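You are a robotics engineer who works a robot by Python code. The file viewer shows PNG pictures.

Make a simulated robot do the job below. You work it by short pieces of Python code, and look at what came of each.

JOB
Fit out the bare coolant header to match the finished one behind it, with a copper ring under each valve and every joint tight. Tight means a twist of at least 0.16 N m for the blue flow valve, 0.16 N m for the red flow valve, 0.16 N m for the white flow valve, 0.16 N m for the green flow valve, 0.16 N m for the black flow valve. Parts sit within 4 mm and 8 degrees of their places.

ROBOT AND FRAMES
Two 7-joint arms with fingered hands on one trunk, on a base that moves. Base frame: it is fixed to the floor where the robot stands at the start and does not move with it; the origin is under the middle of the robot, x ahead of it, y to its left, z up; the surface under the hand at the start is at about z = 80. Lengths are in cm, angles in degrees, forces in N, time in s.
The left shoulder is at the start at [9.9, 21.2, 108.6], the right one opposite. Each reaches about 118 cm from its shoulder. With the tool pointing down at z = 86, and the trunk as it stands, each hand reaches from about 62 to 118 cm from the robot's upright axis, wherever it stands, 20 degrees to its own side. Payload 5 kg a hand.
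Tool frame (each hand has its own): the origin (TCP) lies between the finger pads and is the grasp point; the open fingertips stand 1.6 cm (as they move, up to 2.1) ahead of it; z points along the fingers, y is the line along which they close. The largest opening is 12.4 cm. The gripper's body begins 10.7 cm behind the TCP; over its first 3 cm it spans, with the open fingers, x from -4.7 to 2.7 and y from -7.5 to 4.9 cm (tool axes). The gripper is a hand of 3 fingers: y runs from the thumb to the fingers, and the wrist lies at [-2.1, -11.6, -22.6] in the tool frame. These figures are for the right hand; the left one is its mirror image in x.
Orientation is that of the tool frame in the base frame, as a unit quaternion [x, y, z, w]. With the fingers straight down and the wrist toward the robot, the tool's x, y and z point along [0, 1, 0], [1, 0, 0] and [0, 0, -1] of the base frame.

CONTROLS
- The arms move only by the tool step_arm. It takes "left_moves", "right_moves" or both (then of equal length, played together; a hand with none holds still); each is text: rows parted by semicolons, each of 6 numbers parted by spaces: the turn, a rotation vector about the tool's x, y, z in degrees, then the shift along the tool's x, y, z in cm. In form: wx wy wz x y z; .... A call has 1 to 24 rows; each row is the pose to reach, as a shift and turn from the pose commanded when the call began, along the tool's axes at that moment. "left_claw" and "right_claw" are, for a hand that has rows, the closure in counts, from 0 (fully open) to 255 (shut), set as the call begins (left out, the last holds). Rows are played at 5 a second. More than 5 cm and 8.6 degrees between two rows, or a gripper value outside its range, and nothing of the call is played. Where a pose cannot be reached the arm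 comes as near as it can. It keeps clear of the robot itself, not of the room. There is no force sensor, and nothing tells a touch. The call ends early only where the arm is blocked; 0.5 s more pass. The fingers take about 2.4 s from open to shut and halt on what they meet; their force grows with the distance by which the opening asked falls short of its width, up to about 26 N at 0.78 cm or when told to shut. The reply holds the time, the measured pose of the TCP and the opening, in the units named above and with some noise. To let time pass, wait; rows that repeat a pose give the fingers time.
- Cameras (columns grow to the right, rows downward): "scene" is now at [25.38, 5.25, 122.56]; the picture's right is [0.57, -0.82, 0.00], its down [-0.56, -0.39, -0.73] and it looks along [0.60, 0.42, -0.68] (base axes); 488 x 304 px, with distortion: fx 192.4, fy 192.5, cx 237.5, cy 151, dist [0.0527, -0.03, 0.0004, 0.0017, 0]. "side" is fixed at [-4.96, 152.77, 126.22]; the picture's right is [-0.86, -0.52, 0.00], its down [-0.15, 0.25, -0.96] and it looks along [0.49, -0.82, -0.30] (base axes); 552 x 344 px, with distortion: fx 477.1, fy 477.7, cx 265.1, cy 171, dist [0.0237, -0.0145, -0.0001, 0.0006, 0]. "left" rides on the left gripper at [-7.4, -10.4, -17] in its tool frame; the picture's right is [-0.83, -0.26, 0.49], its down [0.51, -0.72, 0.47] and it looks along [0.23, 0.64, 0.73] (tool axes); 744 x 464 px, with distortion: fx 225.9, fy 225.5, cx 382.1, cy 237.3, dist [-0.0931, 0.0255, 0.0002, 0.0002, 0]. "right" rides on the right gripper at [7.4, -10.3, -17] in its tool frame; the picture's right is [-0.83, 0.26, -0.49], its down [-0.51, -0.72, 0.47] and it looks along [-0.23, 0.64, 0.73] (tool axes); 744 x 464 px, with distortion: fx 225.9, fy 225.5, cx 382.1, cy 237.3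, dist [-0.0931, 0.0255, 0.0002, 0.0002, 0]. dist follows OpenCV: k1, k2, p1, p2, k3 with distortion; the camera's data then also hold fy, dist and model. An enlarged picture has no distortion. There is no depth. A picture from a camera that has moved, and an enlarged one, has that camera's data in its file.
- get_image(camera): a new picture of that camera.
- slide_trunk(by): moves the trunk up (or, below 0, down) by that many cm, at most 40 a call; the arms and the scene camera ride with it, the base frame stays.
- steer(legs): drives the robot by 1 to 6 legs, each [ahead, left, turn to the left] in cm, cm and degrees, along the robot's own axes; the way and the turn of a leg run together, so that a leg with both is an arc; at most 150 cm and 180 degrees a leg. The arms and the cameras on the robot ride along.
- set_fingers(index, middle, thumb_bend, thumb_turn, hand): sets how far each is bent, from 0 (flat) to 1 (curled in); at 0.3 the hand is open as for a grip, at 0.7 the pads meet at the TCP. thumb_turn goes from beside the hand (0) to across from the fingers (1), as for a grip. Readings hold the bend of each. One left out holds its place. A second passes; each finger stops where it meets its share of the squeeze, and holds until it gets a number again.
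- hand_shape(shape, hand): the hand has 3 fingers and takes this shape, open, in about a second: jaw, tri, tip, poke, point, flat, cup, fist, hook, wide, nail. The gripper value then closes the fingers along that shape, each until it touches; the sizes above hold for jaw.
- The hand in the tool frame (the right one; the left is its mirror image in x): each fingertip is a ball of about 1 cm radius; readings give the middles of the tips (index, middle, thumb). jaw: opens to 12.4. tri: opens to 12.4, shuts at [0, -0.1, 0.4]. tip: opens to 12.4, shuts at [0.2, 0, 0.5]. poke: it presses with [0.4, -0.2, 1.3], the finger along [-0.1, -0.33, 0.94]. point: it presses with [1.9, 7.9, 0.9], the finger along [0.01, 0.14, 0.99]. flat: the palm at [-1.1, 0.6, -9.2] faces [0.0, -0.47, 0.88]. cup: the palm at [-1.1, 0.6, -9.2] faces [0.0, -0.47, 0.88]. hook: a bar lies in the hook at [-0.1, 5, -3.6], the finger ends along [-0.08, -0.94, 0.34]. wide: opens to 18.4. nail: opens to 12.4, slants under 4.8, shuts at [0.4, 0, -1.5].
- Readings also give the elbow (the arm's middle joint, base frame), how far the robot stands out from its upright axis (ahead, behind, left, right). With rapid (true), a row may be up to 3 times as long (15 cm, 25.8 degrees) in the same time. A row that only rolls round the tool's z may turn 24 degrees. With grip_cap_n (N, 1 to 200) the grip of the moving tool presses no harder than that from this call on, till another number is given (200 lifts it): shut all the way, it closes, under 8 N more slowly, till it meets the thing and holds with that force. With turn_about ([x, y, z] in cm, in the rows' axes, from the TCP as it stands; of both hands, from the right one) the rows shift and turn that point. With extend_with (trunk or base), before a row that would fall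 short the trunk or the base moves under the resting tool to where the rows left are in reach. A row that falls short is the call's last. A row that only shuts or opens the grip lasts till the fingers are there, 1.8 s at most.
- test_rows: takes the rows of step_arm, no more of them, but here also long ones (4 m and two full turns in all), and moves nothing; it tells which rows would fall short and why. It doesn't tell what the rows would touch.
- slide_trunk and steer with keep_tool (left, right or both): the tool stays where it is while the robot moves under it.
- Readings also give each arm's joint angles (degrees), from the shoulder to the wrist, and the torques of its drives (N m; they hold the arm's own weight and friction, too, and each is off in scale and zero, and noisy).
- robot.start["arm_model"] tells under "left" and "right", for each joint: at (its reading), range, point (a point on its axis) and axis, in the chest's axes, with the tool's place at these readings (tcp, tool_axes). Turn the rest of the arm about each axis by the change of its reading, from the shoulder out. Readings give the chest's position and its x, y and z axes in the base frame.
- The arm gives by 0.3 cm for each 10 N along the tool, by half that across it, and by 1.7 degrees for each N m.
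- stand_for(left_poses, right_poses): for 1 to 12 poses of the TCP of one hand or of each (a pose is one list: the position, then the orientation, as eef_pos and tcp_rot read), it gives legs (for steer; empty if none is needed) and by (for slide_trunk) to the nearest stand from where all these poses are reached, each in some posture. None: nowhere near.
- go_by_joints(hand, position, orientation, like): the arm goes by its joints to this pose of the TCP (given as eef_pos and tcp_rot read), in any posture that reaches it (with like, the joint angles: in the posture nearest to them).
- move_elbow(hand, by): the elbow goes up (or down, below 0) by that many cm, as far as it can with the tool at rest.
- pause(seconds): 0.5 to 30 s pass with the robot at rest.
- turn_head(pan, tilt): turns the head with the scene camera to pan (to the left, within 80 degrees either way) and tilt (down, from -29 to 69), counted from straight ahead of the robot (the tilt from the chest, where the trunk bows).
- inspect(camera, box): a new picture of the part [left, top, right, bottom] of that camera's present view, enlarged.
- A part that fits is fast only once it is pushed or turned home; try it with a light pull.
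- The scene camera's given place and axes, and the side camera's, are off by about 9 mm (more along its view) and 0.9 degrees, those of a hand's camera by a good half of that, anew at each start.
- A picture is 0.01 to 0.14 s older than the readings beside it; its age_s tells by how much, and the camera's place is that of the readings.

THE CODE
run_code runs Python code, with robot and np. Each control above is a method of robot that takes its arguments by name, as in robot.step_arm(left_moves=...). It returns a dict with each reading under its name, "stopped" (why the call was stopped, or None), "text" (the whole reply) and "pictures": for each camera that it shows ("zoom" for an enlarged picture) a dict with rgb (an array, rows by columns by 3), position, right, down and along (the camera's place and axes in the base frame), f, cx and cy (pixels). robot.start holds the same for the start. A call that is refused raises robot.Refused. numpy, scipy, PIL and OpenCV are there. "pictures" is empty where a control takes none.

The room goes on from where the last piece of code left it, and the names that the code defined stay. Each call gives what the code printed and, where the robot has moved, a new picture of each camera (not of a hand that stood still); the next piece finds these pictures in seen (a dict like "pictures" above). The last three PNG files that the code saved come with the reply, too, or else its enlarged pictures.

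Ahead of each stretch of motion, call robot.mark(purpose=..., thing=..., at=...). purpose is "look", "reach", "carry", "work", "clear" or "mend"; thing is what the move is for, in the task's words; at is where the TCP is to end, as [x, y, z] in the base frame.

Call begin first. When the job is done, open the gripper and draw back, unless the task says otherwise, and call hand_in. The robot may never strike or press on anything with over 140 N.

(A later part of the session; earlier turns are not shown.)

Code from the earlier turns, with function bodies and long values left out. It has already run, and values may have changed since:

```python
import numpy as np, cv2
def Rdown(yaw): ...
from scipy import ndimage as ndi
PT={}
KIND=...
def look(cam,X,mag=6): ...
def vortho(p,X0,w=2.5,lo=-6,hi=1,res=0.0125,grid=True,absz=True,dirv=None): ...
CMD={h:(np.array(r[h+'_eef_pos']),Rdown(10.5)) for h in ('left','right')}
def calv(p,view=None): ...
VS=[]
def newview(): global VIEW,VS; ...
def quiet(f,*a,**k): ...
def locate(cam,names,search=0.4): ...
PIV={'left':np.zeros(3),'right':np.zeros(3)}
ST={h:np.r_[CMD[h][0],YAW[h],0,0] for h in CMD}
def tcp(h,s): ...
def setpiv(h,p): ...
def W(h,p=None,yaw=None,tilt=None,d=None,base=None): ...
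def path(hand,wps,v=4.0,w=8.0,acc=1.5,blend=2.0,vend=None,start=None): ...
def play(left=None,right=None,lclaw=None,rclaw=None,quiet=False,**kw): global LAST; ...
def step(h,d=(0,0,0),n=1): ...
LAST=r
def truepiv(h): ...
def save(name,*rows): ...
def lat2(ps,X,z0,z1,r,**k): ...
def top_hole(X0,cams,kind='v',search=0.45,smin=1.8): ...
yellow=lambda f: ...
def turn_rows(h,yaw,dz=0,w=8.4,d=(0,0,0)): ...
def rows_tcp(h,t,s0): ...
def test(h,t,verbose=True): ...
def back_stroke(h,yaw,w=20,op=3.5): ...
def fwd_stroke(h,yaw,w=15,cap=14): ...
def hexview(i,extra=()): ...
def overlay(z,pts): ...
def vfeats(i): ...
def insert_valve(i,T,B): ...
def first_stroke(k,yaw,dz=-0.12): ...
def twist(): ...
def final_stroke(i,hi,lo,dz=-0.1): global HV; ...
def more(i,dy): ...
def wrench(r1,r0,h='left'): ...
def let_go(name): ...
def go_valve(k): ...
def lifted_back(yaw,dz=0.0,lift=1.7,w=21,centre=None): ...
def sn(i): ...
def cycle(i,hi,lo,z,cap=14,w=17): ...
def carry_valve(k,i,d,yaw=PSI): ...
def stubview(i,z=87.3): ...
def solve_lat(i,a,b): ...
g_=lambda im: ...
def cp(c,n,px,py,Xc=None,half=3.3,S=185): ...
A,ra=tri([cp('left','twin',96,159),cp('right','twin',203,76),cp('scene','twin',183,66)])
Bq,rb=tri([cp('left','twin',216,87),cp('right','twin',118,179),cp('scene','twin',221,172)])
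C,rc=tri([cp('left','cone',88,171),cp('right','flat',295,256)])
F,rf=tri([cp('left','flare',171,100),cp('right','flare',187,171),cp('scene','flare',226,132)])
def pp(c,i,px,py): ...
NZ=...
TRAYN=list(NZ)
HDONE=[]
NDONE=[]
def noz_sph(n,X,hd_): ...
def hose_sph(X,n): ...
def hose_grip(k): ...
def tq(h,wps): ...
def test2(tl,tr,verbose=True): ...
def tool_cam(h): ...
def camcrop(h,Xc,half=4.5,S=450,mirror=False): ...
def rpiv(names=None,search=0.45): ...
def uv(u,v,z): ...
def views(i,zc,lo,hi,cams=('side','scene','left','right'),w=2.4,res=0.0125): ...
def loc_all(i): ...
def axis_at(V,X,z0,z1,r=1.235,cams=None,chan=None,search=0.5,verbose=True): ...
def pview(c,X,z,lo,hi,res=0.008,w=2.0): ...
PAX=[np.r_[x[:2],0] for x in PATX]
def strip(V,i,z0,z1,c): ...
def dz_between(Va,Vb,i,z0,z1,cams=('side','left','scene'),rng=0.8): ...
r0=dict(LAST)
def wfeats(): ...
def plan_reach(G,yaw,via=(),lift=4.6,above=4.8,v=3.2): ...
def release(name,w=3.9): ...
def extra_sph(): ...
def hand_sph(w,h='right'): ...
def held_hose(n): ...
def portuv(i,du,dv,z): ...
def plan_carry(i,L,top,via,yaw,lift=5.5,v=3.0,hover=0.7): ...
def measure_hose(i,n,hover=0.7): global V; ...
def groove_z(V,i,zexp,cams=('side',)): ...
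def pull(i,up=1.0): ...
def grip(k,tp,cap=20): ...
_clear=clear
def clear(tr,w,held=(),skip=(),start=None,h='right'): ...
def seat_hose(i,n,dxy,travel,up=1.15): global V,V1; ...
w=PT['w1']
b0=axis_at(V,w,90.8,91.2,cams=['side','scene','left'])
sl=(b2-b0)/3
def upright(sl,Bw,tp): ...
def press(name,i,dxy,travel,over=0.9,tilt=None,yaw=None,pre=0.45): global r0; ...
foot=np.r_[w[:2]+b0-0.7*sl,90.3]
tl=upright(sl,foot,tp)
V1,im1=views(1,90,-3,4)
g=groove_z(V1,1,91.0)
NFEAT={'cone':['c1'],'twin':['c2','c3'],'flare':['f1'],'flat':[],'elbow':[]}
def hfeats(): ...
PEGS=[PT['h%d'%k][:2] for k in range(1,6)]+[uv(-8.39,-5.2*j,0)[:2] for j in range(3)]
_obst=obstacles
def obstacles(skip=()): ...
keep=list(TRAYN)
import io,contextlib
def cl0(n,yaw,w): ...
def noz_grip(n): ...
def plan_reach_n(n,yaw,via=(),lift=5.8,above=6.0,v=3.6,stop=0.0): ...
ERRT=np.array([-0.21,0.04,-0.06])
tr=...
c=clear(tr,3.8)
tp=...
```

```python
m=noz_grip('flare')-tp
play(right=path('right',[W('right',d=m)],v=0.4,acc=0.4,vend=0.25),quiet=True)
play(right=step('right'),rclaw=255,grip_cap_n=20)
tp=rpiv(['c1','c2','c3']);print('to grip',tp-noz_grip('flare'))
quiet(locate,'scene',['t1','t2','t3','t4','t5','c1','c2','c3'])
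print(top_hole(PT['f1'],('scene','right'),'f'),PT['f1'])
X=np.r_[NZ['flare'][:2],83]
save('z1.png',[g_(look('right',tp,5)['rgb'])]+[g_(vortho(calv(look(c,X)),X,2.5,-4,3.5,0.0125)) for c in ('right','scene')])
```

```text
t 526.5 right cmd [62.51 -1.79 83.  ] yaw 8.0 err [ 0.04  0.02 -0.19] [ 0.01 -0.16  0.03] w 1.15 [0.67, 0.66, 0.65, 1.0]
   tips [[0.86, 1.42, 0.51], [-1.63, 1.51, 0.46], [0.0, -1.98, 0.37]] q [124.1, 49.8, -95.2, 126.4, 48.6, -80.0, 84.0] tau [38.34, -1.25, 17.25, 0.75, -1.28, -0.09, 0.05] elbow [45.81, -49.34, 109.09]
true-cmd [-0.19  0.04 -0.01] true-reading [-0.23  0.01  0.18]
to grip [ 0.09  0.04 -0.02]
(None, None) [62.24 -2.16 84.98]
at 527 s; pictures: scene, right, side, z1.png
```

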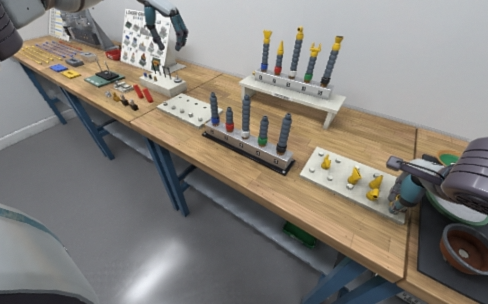

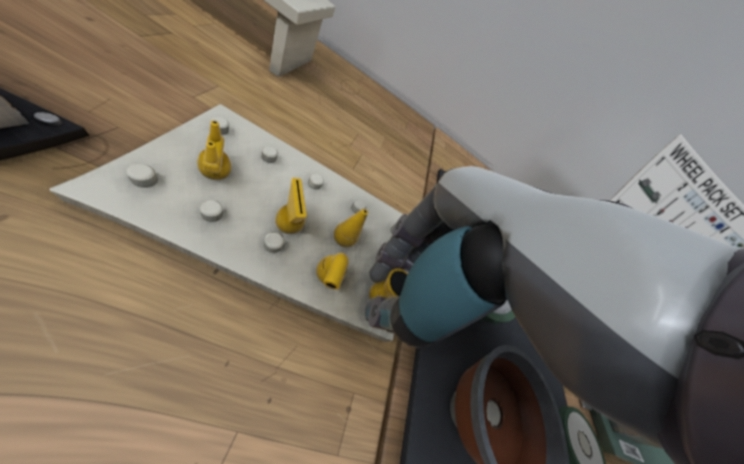

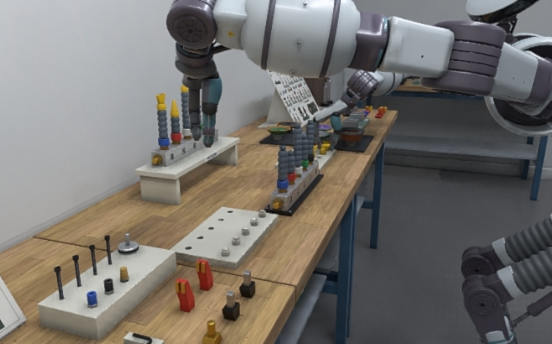

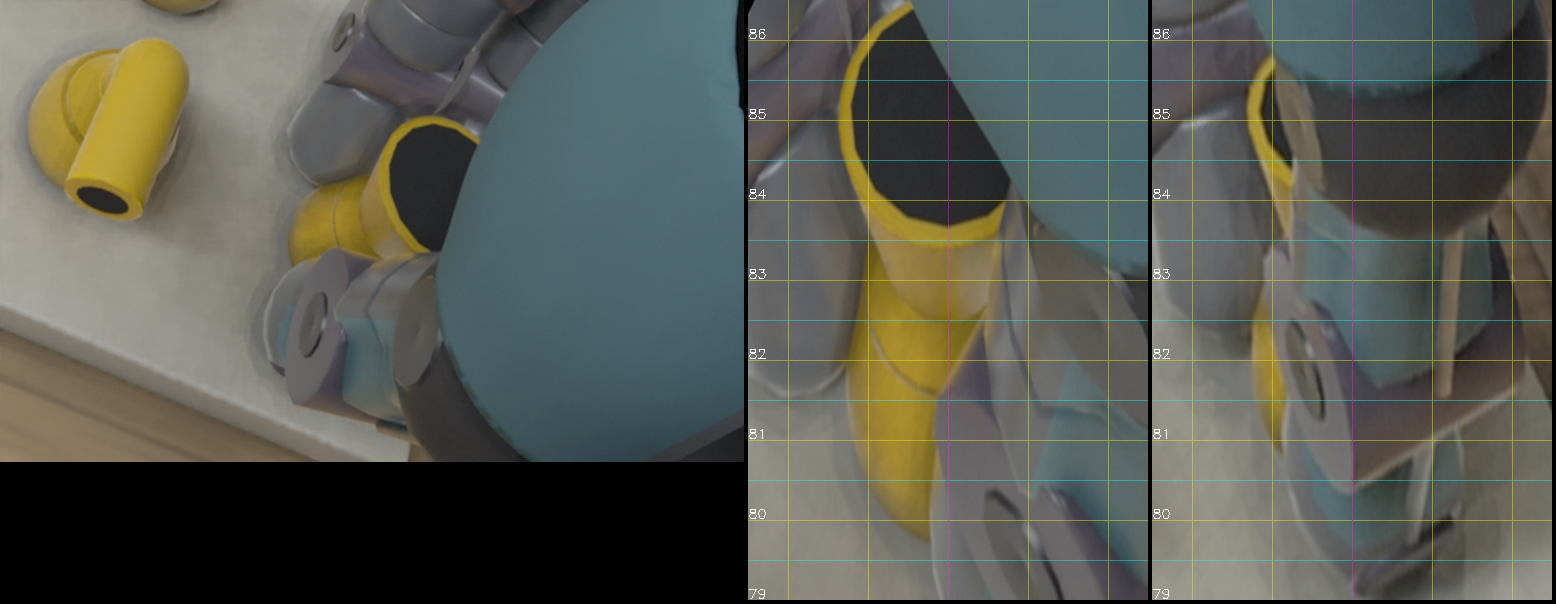

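```python
NGZ=tp[2]-81.25
def held_noz(n,hd_rel=0):
    """spheres of a held nozzle in the tool frame; hd_rel = its heading minus the hand's yaw"""
    R=Rdown(0);s=noz_sph(n,np.array([0,0,-NGZ]),hd_rel)[1:]+[(np.array([0.72*np.cos(a),0.72*np.sin(a),0.5-NGZ]),0.5) for a in np.arange(0,6.2,0.7)]
    return [(PIV['right']+R.T@c,r) for c,r in s]
TRAYN.remove('flare')
tr=plan_carry(5,NGZ,PT['t5'][2],[(portuv(5,0.5,-5,0.6),5)],5,lift=7.0,v=3.2);print(len(tr),test('right',tr));c=clear(tr,2.0,held_noz('flare'),skip=('flare',))
def nviews(i,lo=-2.5,hi=6.5):
    t=PT['t%d'%i];X=t+[0,0,2];out={c:calv(look(c,X)) for c in ('side','scene','left','right')}
    return out,[g_(vortho(out[c],t,2.4,lo,hi,0.0125,absz=False)) for c in out]
def loc_all(i):
    newview();f=[n for n in wfeats() if n!='t%d'%i]
    for c in ('scene','left','right'): locate(c,f+(hfeats() if c!='left' else []))
if c>0.55:
    robot.mark(purpose='carry',thing='flared nozzle',at=list(tcp('right',tr[-1])[0]-[0,0,2.1]))
    play(right=tr)
    loc_all(5);V,ims=nviews(5);save('z1.png',ims)
    tp=truepiv('right');print('pivot',tp-PT['t5'],'true-cmd',tp-ST['right'][:3])
```

```text
19 True
clear: [((0.76, 18, 'held'), 'H5')]
t 530.8 right cmd [ 54.98  27.91 101.  ] yaw 5.0 err [-0.1  -0.1  -0.26] [ 0.16  0.01 -0.22] w 1.21 [0.68, 0.66, 0.65, 1.0]
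   tips [[1.01, 1.28, 0.49], [-1.45, 1.58, 0.52], [0.02, -1.89, 0.37]] q [138.8, 10.6, -86.4, 106.2, 67.6, -98.7, 98.3] tau [43.51, 1.38, 18.03, -2.63, -1.23, -0.29, 0.15] elbow [52.84, -18.52, 120.94]
scene ['t4', 't3', 't2', 't1', 'c2', 'c3', 'c1'] pnp scene [-0.03  0.01  0.02 -0.08 -0.1  -0.18] res mm [ 0.02 -0.09  0.04 -0.01  0.08 -0.04 -0.07  0.12 -0.19  0.12 -0.08 -0.17  0.16  0.05]
left ['t3', 't2', 't1'] pnp left [ 0.03  0.02  0.03 -0.01 -0.23  0.09] res mm [ 0.08  0.03  0.02 -0.09 -0.11  0.04]
right ['t4', 't3', 't2', 't1', 'c1'] pnp right [-0.04  0.03 -0.01  0.07  0.05 -0.11] res mm [-0.02  0.02  0.   -0.12 -0.01  0.04  0.01  0.03  0.01  0.01]
pivot [-0.12  0.02  1.97] true-cmd [-0.34  0.07 -0.06]
at 531 s; pictures: scene, right, side, z1.png
```

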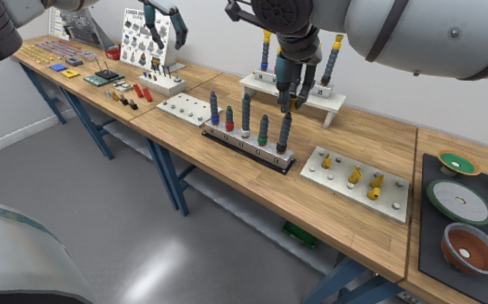

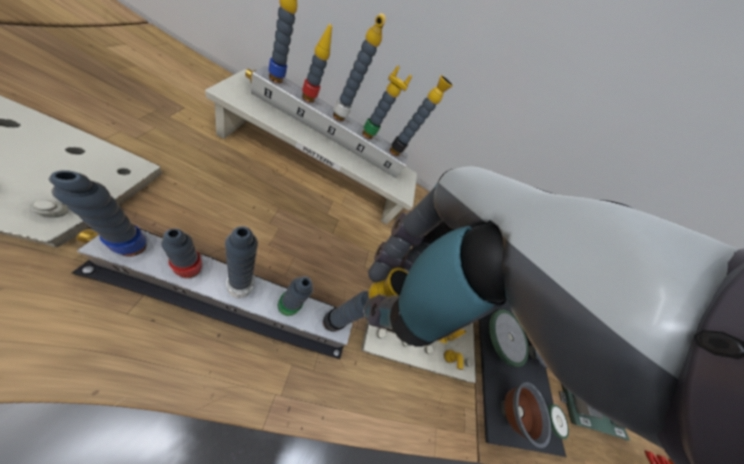

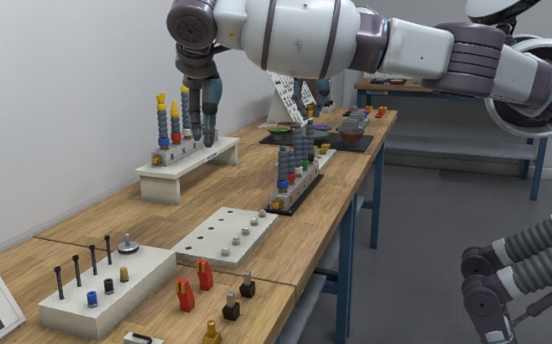

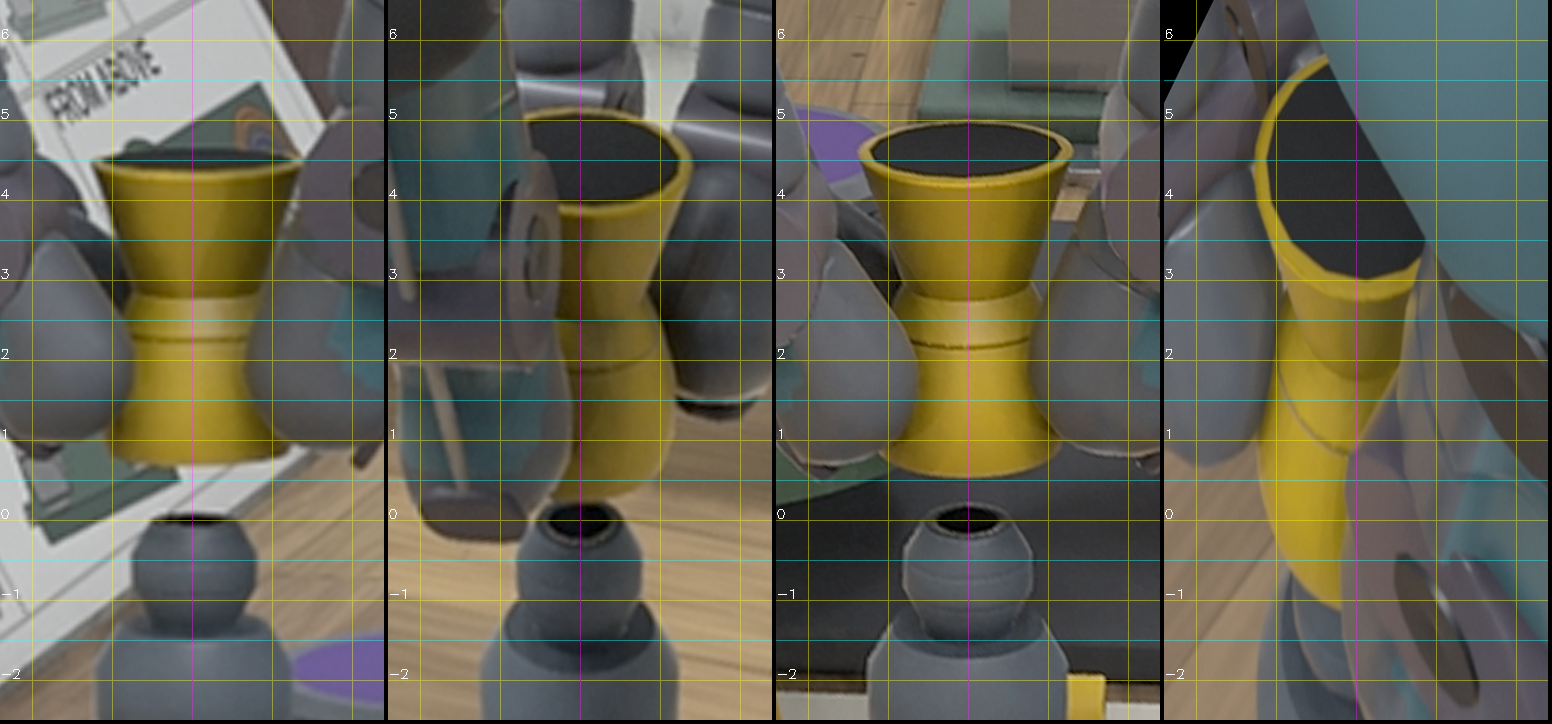

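```python
def seam_z(V,i,zexp,c='side',rng=0.45):
    t=PT['t%d'%i];s=vortho(V[c],t,0.3,zexp-rng,zexp+rng,0.01,grid=False).astype(float)[...,0].mean(1);s=ndi.gaussian_filter1d(s,2.5)-ndi.gaussian_filter1d(s,14)
    return round(float(zexp+rng-0.01*s.argmin()),2)
print(seam_z(V,5,2.28),seam_z(V,5,2.15,'left'))
press('flared nozzle',5,np.array([0.06,-0.02]),2.17)
V1,im1=nviews(5,-3,3.2);print('seam',seam_z(V1,5,0.1),seam_z(V1,5,0.0,'left'));save('z1.png',im1)
```

```text
2.25 2.16
t 532.7 right cmd [55.04 27.89 97.93] yaw 5.0 err [-0.2  -0.    0.57] [ 0.25 -0.23 -0.06] w 1.28 [0.69, 0.67, 0.65, 1.0]
   tips [[1.02, 1.31, 0.42], [-1.57, 1.42, 0.43], [0.02, -1.89, 0.37]] q [137.0, 10.6, -87.5, 107.0, 65.4, -98.2, 99.4] tau [34.76, -0.71, 10.92, -0.58, 0.8, -0.17, -0.05] elbow [53.19, -18.38, 119.34]
by torques: F [ -1.69   0.23 -15.09] M [-0.08 -0.12 -0.03] | spring-back [-0.04  0.08 -2.24] [ 0.09 -0.24  0.16]
seam 0.0 -0.22
at 533 s; pictures: scene, right, side, z1.png
```

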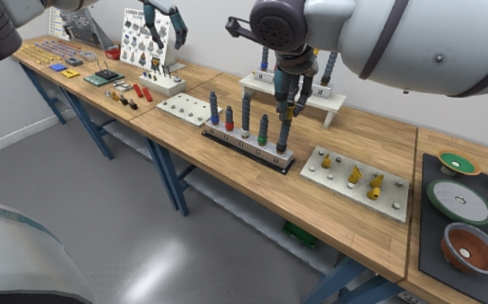

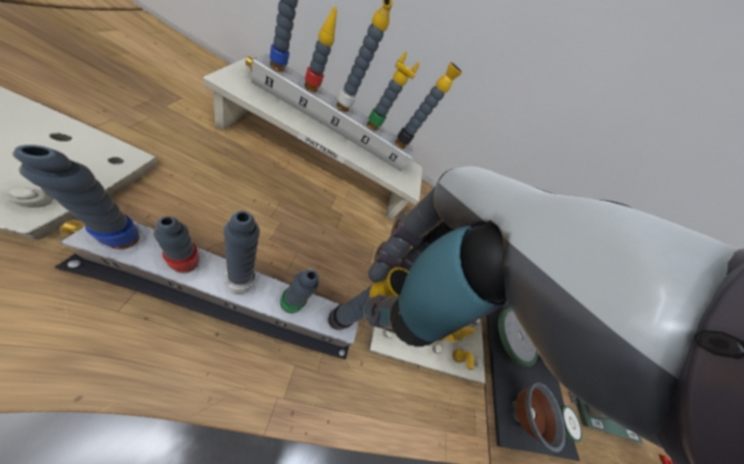

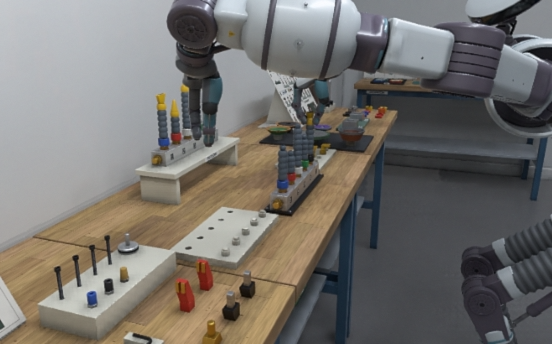

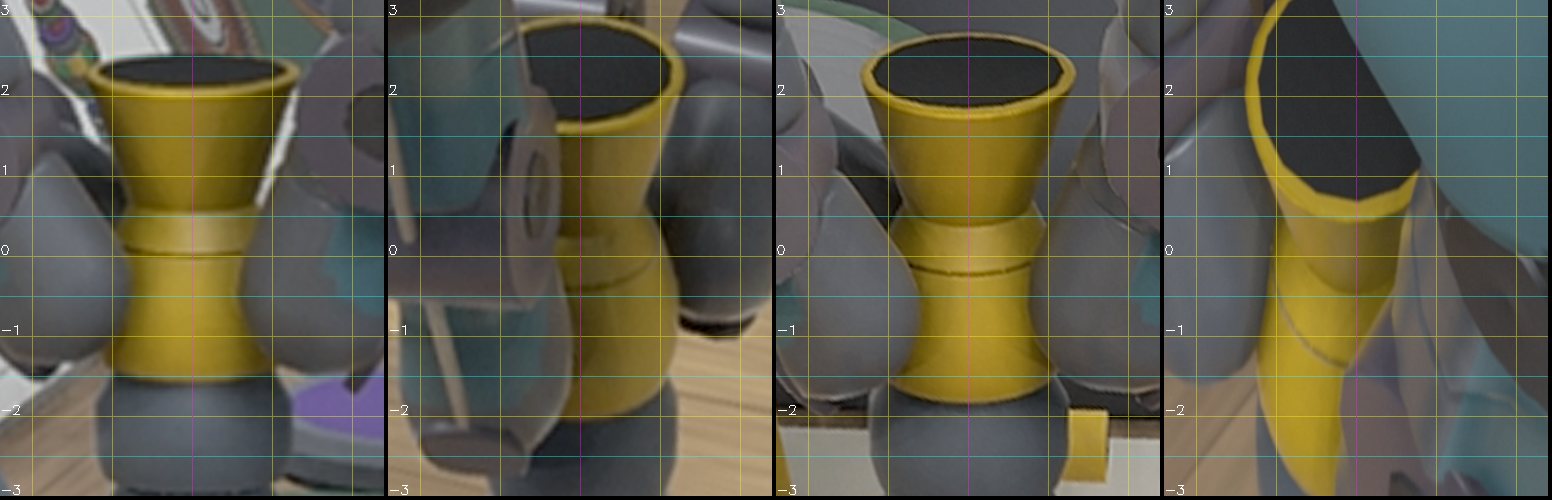

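```python
pull(5,1.25)
V,im2=nviews(5,-3,3.2);print('seam',seam_z(V,5,0.1),seam_z(V,5,0.0,'left'));save('z1.png',im1,im2)
tp=truepiv('right');print('pivot',tp-PT['t5'],'true-cmd',tp-ST['right'][:3])
```

```text
t 534.3 right cmd [55.04 27.89 99.18] yaw 5.0 err [-0.18  0.02 -0.31] [ 0.24  0.09 -0.06] w 1.1 [0.67, 0.66, 0.65, 1.0]
   tips [[0.88, 1.4, 0.45], [-1.49, 1.58, 0.51], [0.11, -1.93, 0.4]] q [136.2, 10.6, -87.2, 106.8, 65.1, -98.2, 99.0] tau [44.27, 0.5, 16.27, -2.25, -0.53, -1.19, -0.14] elbow [53.3, -18.62, 119.54]
by torques: F [-1.69  0.96  0.42] M [-1.27  0.05 -0.54] | spring-back [-0.02  0.1  -1.87] [0.08 0.08 0.16]
seam 0.26 0.12
pivot [-0.05  0.08  0.1 ] true-cmd [-0.33  0.15 -0.11]
at 534 s; pictures: scene, right, side, z1.png
```

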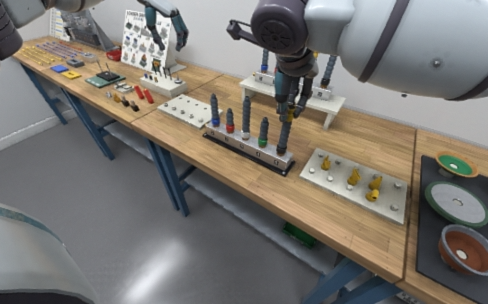

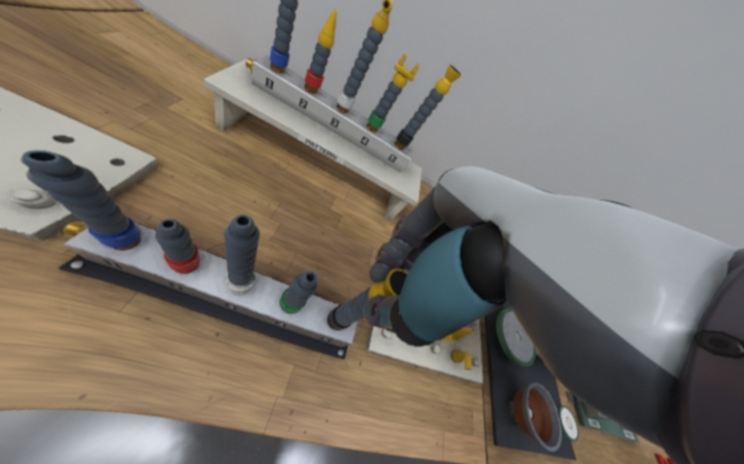

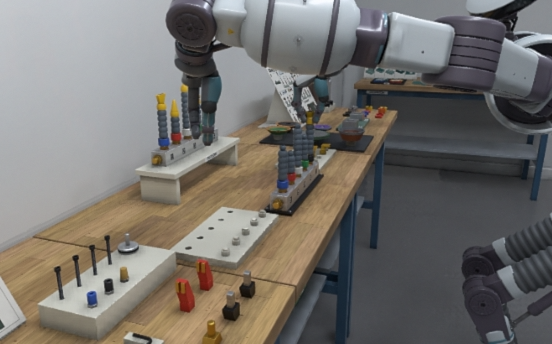

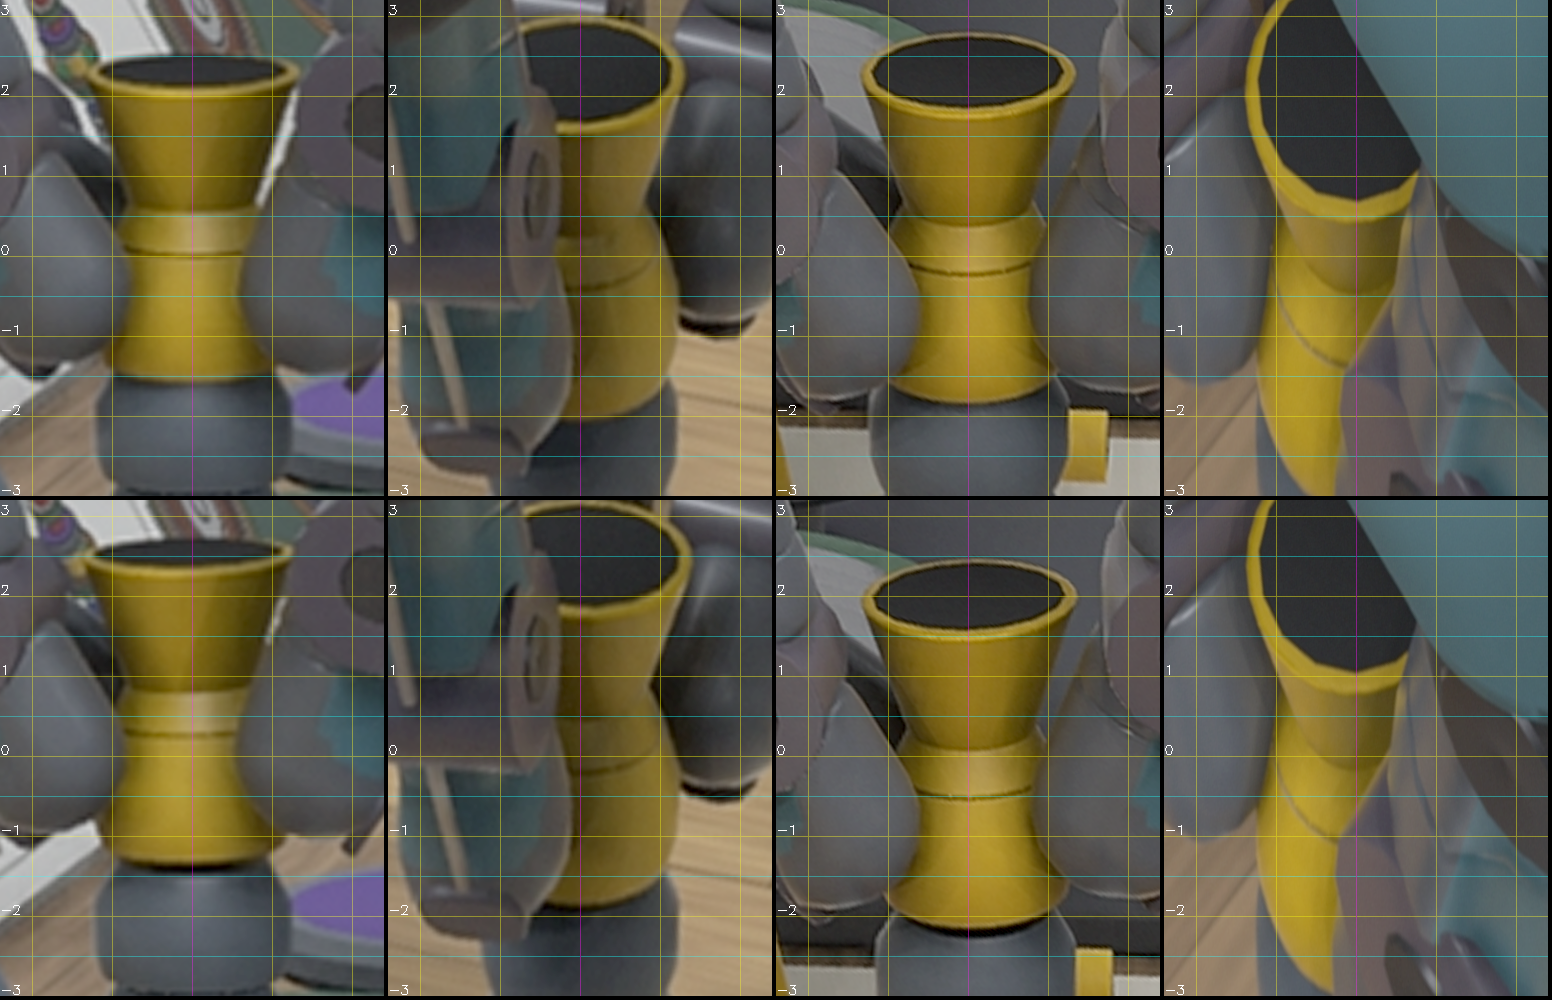

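```python
robot.mark(purpose='work',thing='flared nozzle',at=list(CMD['right'][0]+[0,0,-0.3]))
play(right=path('right',[W('right',d=[0,-0.03,-1.7])],v=0.4,acc=0.35,vend=0.15),grip_cap_n=26)
wrench(LAST,r0,'right');loc_all(5)
V2,im3=nviews(5,-3,3.2);print('seam',seam_z(V2,5,0.1),seam_z(V2,5,0.0,'left'));
print('groove',groove_z(V2,5,95.5),groove_z(V,5,95.5),groove_z(V1,5,95.5))
tp=truepiv('right');print('pivot',tp-PT['t5'],'true-cmd',tp-ST['right'][:3])
def sview(V,i,lo=-3.3,hi=2.8,c='side'): return g_(vortho(V[c],PT['t%d'%i],2.0,lo,hi,0.007,absz=False))
PAX[4][:2]+=[0.3,0.17]
Xp=np.r_[PAX[4][:2],96.42+9+1.38]
save('z1.png',[sview(V1,5),sview(V,5),sview(V2,5)])
save('z2.png',[pview('left',Xp,Xp[2],-3.3,2.8,0.007),sview(V1,5,c='left'),sview(V2,5,c='left')])
```

```text
t 535.7 right cmd [55.04 27.86 97.48] yaw 5.0 err [0.11 0.06 1.01] [ 0.26 -0.39 -0.06] w 1.22 [0.69, 0.68, 0.65, 1.0]
   tips [[0.91, 1.27, 0.39], [-1.67, 1.41, 0.42], [0.21, -1.79, 0.39]] q [136.0, 10.7, -87.9, 107.0, 64.5, -97.8, 99.5] tau [32.73, 0.17, 8.39, -1.02, 0.9, -0.71, -0.17] elbow [53.3, -18.62, 119.54]
by torques: F [ -0.15  -0.46 -19.08] M [-0.31 -0.29 -0.15] | spring-back [ 0.27  0.11 -2.25] [ 0.1  -0.4   0.16]
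scene ['t4', 't3', 't2', 't1', 'c2', 'c3', 'c1'] pnp scene [-0.04  0.    0.02 -0.05 -0.04 -0.04] res mm [-0.02  0.01  0.07 -0.08  0.11 -0.07 -0.06  0.13 -0.21  0.15 -0.08 -0.08  0.19 -0.01]
left ['t3', 't2', 't1'] pnp left [ 0.01  0.02  0.    0.12 -0.09  0.05] res mm [-0.01  0.03  0.08 -0.07 -0.06  0.04]
right ['t4', 't3', 't2', 't1', 'c1'] pnp right [ 0.03 -0.04 -0.08  0.05  0.02 -0.16] res mm [ 0.05 -0.02  0.03 -0.05 -0.09  0.04  0.    0.04 -0.01 -0.02]
seam 0.02 -0.21
groove [np.float64(95.54)] [np.float64(95.54)] [np.float64(95.53)]
pivot [ 0.    0.06 -0.46] true-cmd [-0.28  0.16  1.03]
at 536 s; pictures: scene, right, side, z1.png, z2.png
```

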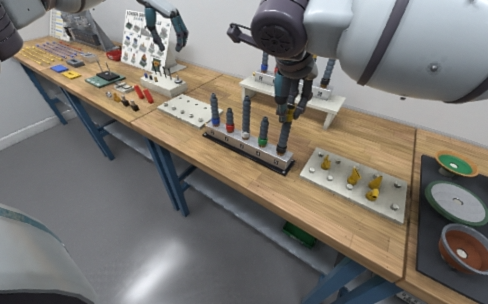

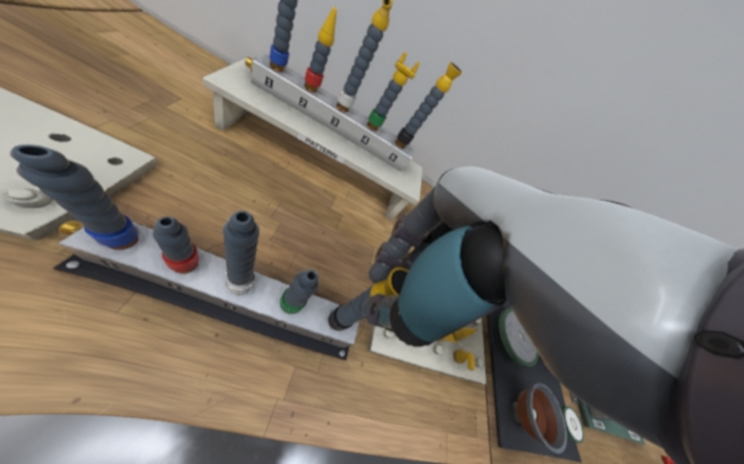

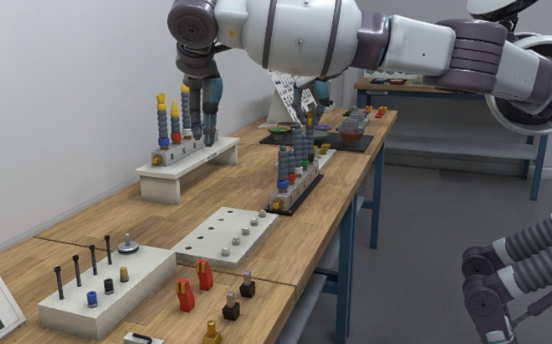

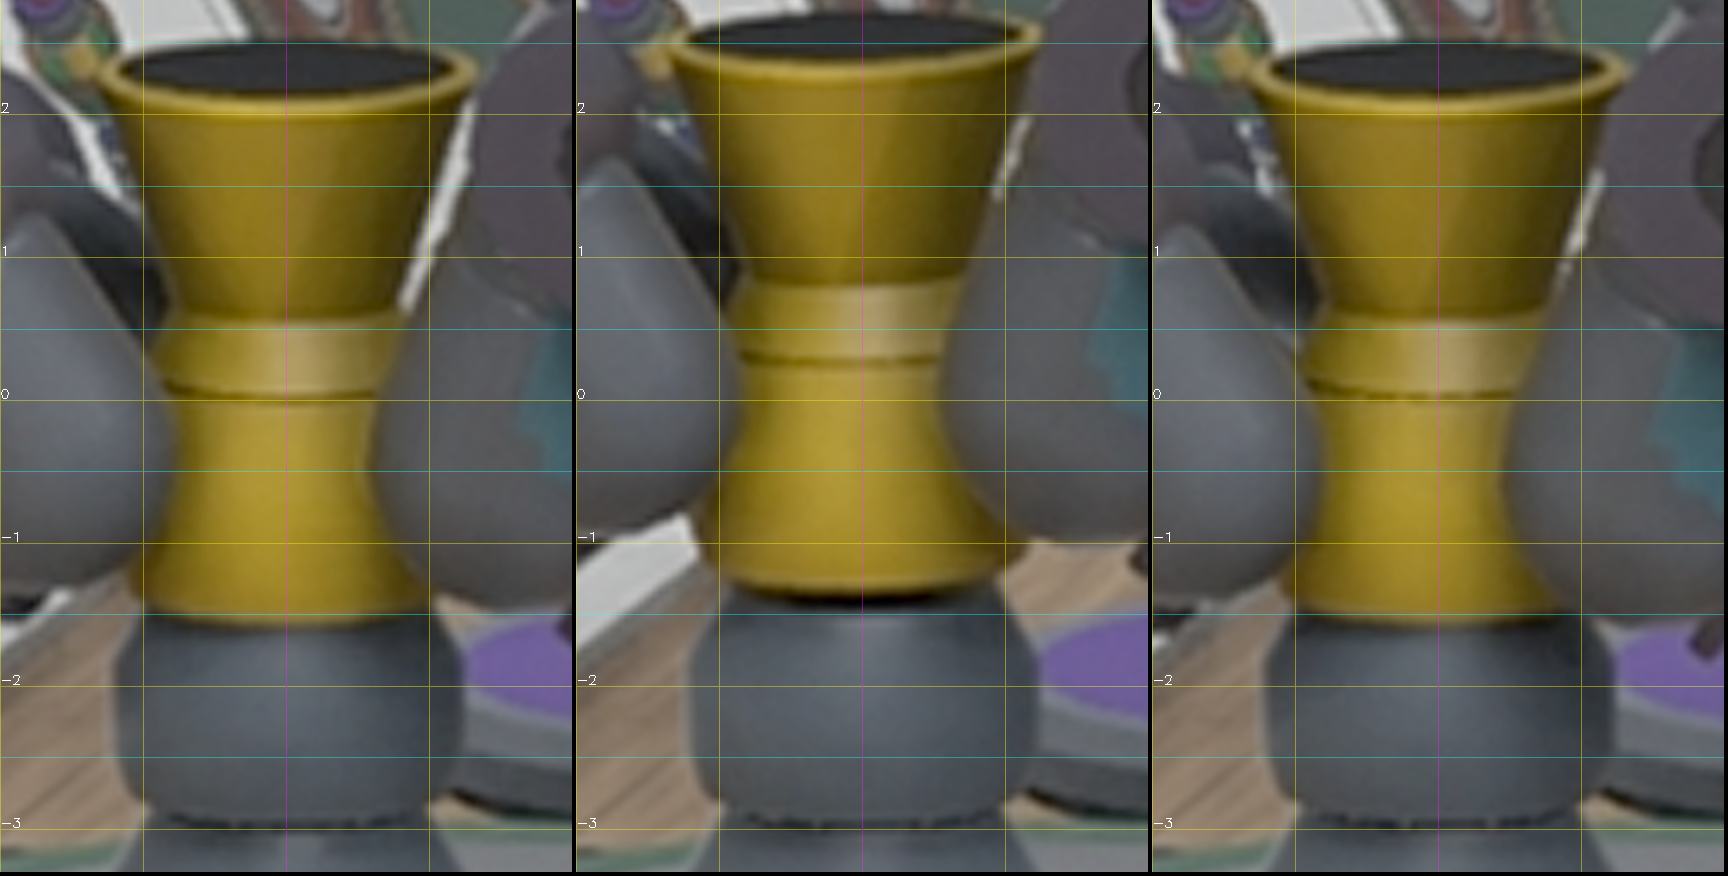

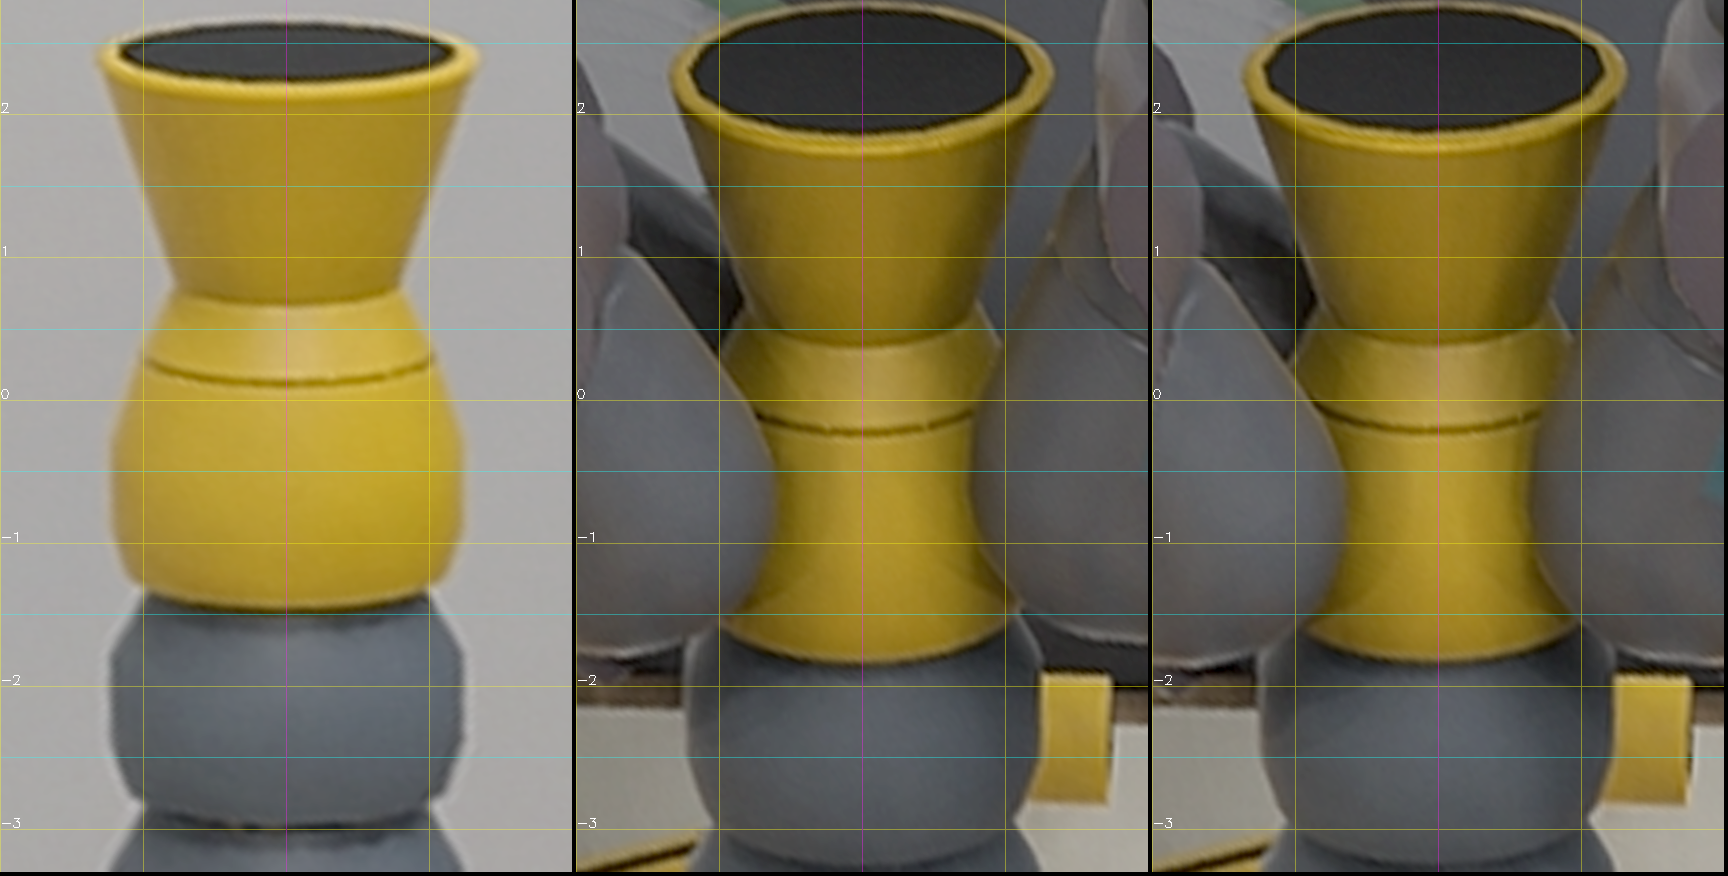

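```python
play(right=path('right',[W('right',d=[0,0,0.9])],v=0.4,acc=0.35,vend=0.2))
wrench(LAST,r0,'right');quiet(loc_all,5)
V3,_=nviews(5,-3,3.2);print('seam',seam_z(V3,5,0.1),seam_z(V3,5,-0.1,'left'),'groove',groove_z(V3,5,95.5))
tp=truepiv('right');print('pivot',tp-PT['t5'],'true-cmd',tp-ST['right'][:3])
save('z1.png',[sview(V2,5),sview(V3,5),sview(V3,5,c='scene')])
```

```text
t 536.8 right cmd [55.04 27.86 98.38] yaw 5.0 err [-0.03  0.15  0.17] [ 0.17 -0.15 -0.22] w 1.12 [0.68, 0.67, 0.65, 1.0]
   tips [[0.84, 1.3, 0.55], [-1.5, 1.5, 0.45], [0.21, -1.79, 0.39]] q [136.1, 10.5, -87.7, 106.9, 64.8, -98.1, 99.3] tau [41.2, 0.73, 16.17, -2.12, -0.94, -0.19, 0.1] elbow [53.31, -18.23, 119.5]
by torques: F [-0.28  0.36 -4.29] M [ 0.03 -0.25  0.02] | spring-back [ 0.13  0.2  -2.19] [ 0.01 -0.16 -0.  ]
seam 0.02 -0.21 groove [np.float64(95.54)]
pivot [ 0.02  0.07 -0.35] true-cmd [-0.26  0.17  0.24]
at 537 s; pictures: scene, side, z1.png
```

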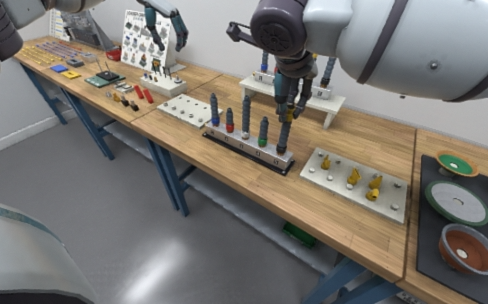

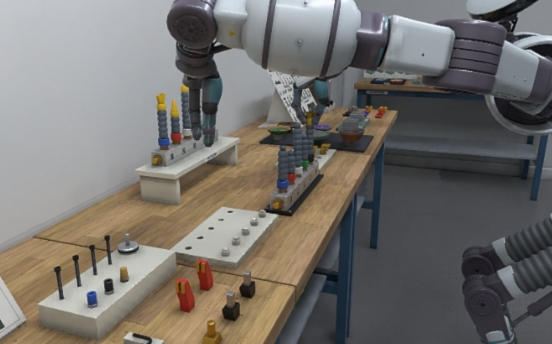

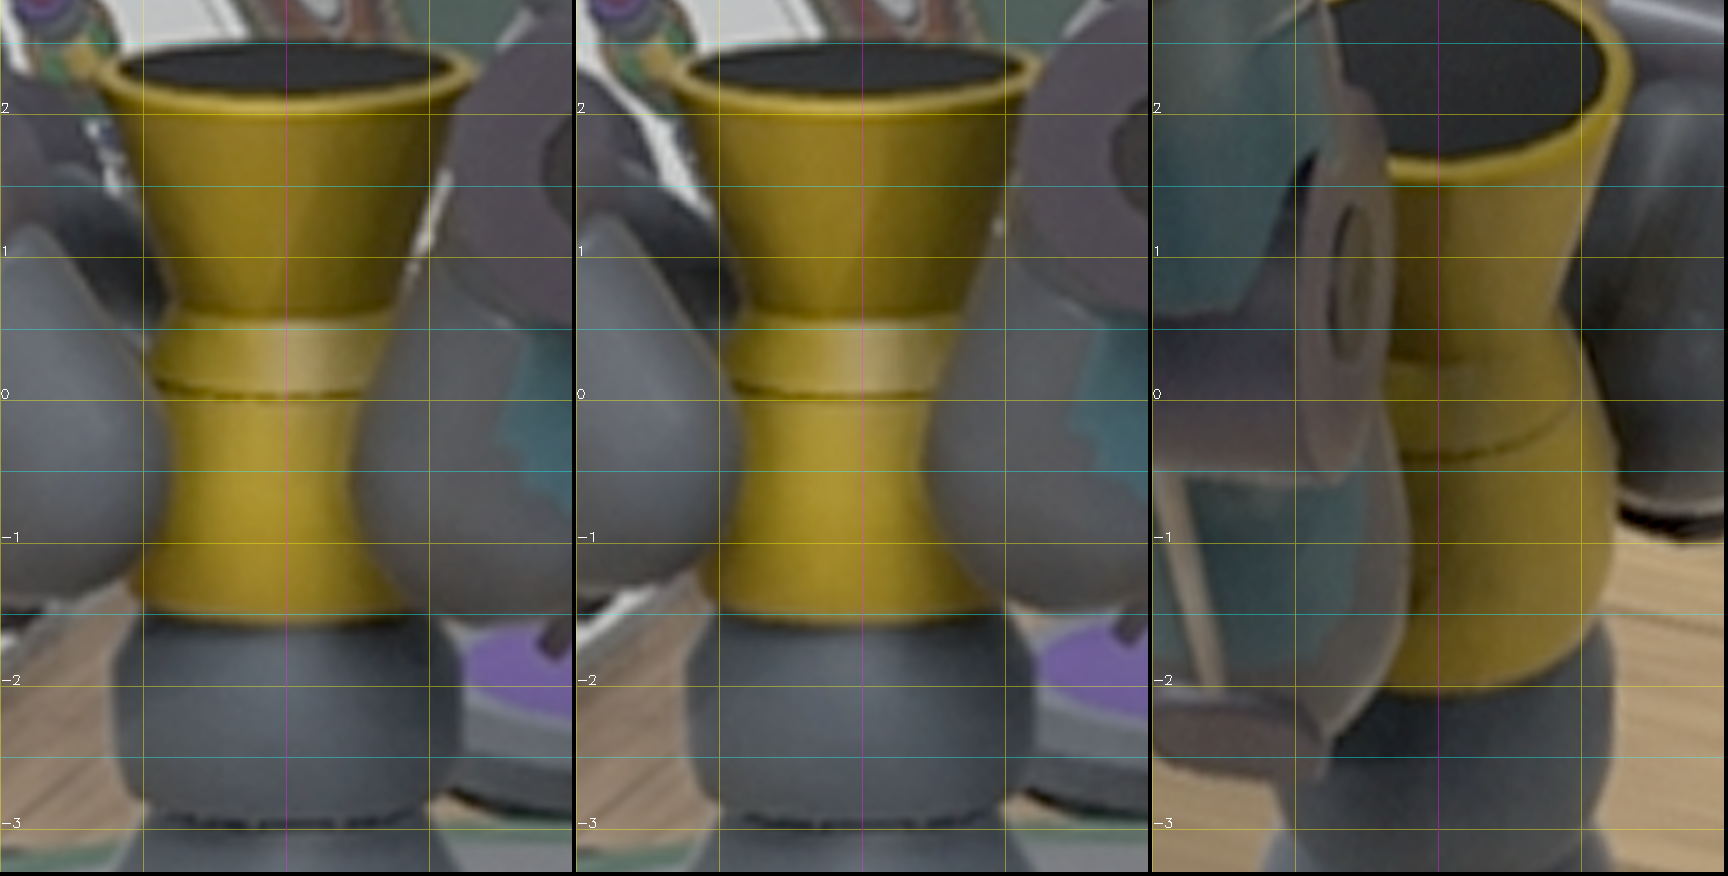

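```python
play(right=path('right',[W('right',d=[0,0,0.62])],v=0.25,acc=0.25,vend=0.15))
wrench(LAST,r0,'right');quiet(loc_all,5)
V4,_=nviews(5,-3,3.2);print('seam',seam_z(V4,5,0.1),seam_z(V4,5,-0.1,'left'),'groove',groove_z(V4,5,95.5))
tp=truepiv('right');print('pivot',tp-PT['t5'],'true-cmd',tp-ST['right'][:3])
save('z1.png',[sview(V3,5),sview(V4,5),sview(V4,5,c='scene')])
```

```text
t 538.0 right cmd [55.04 27.86 99.  ] yaw 5.0 err [ 0.06  0.14 -0.47] [ 0.    0.   -0.06] w 1.13 [0.69, 0.67, 0.65, 1.0]
   tips [[0.99, 1.3, 0.5], [-1.65, 1.54, 0.54], [0.21, -1.79, 0.39]] q [136.1, 10.5, -87.6, 106.8, 65.0, -98.2, 99.1] tau [46.16, 2.63, 20.59, -3.38, -2.2, -0.2, 0.18] elbow [53.17, -18.33, 119.6]
by torques: F [ 1.38 -1.01  4.54] M [ 0.41 -0.08  0.28] | spring-back [ 0.22  0.19 -2.21] [-0.16 -0.01  0.16]
seam 0.07 -0.24 groove [np.float64(95.54)]
pivot [ 0.01  0.07 -0.24] true-cmd [-0.27  0.17 -0.28]
at 538 s; pictures: scene, side, z1.png
```

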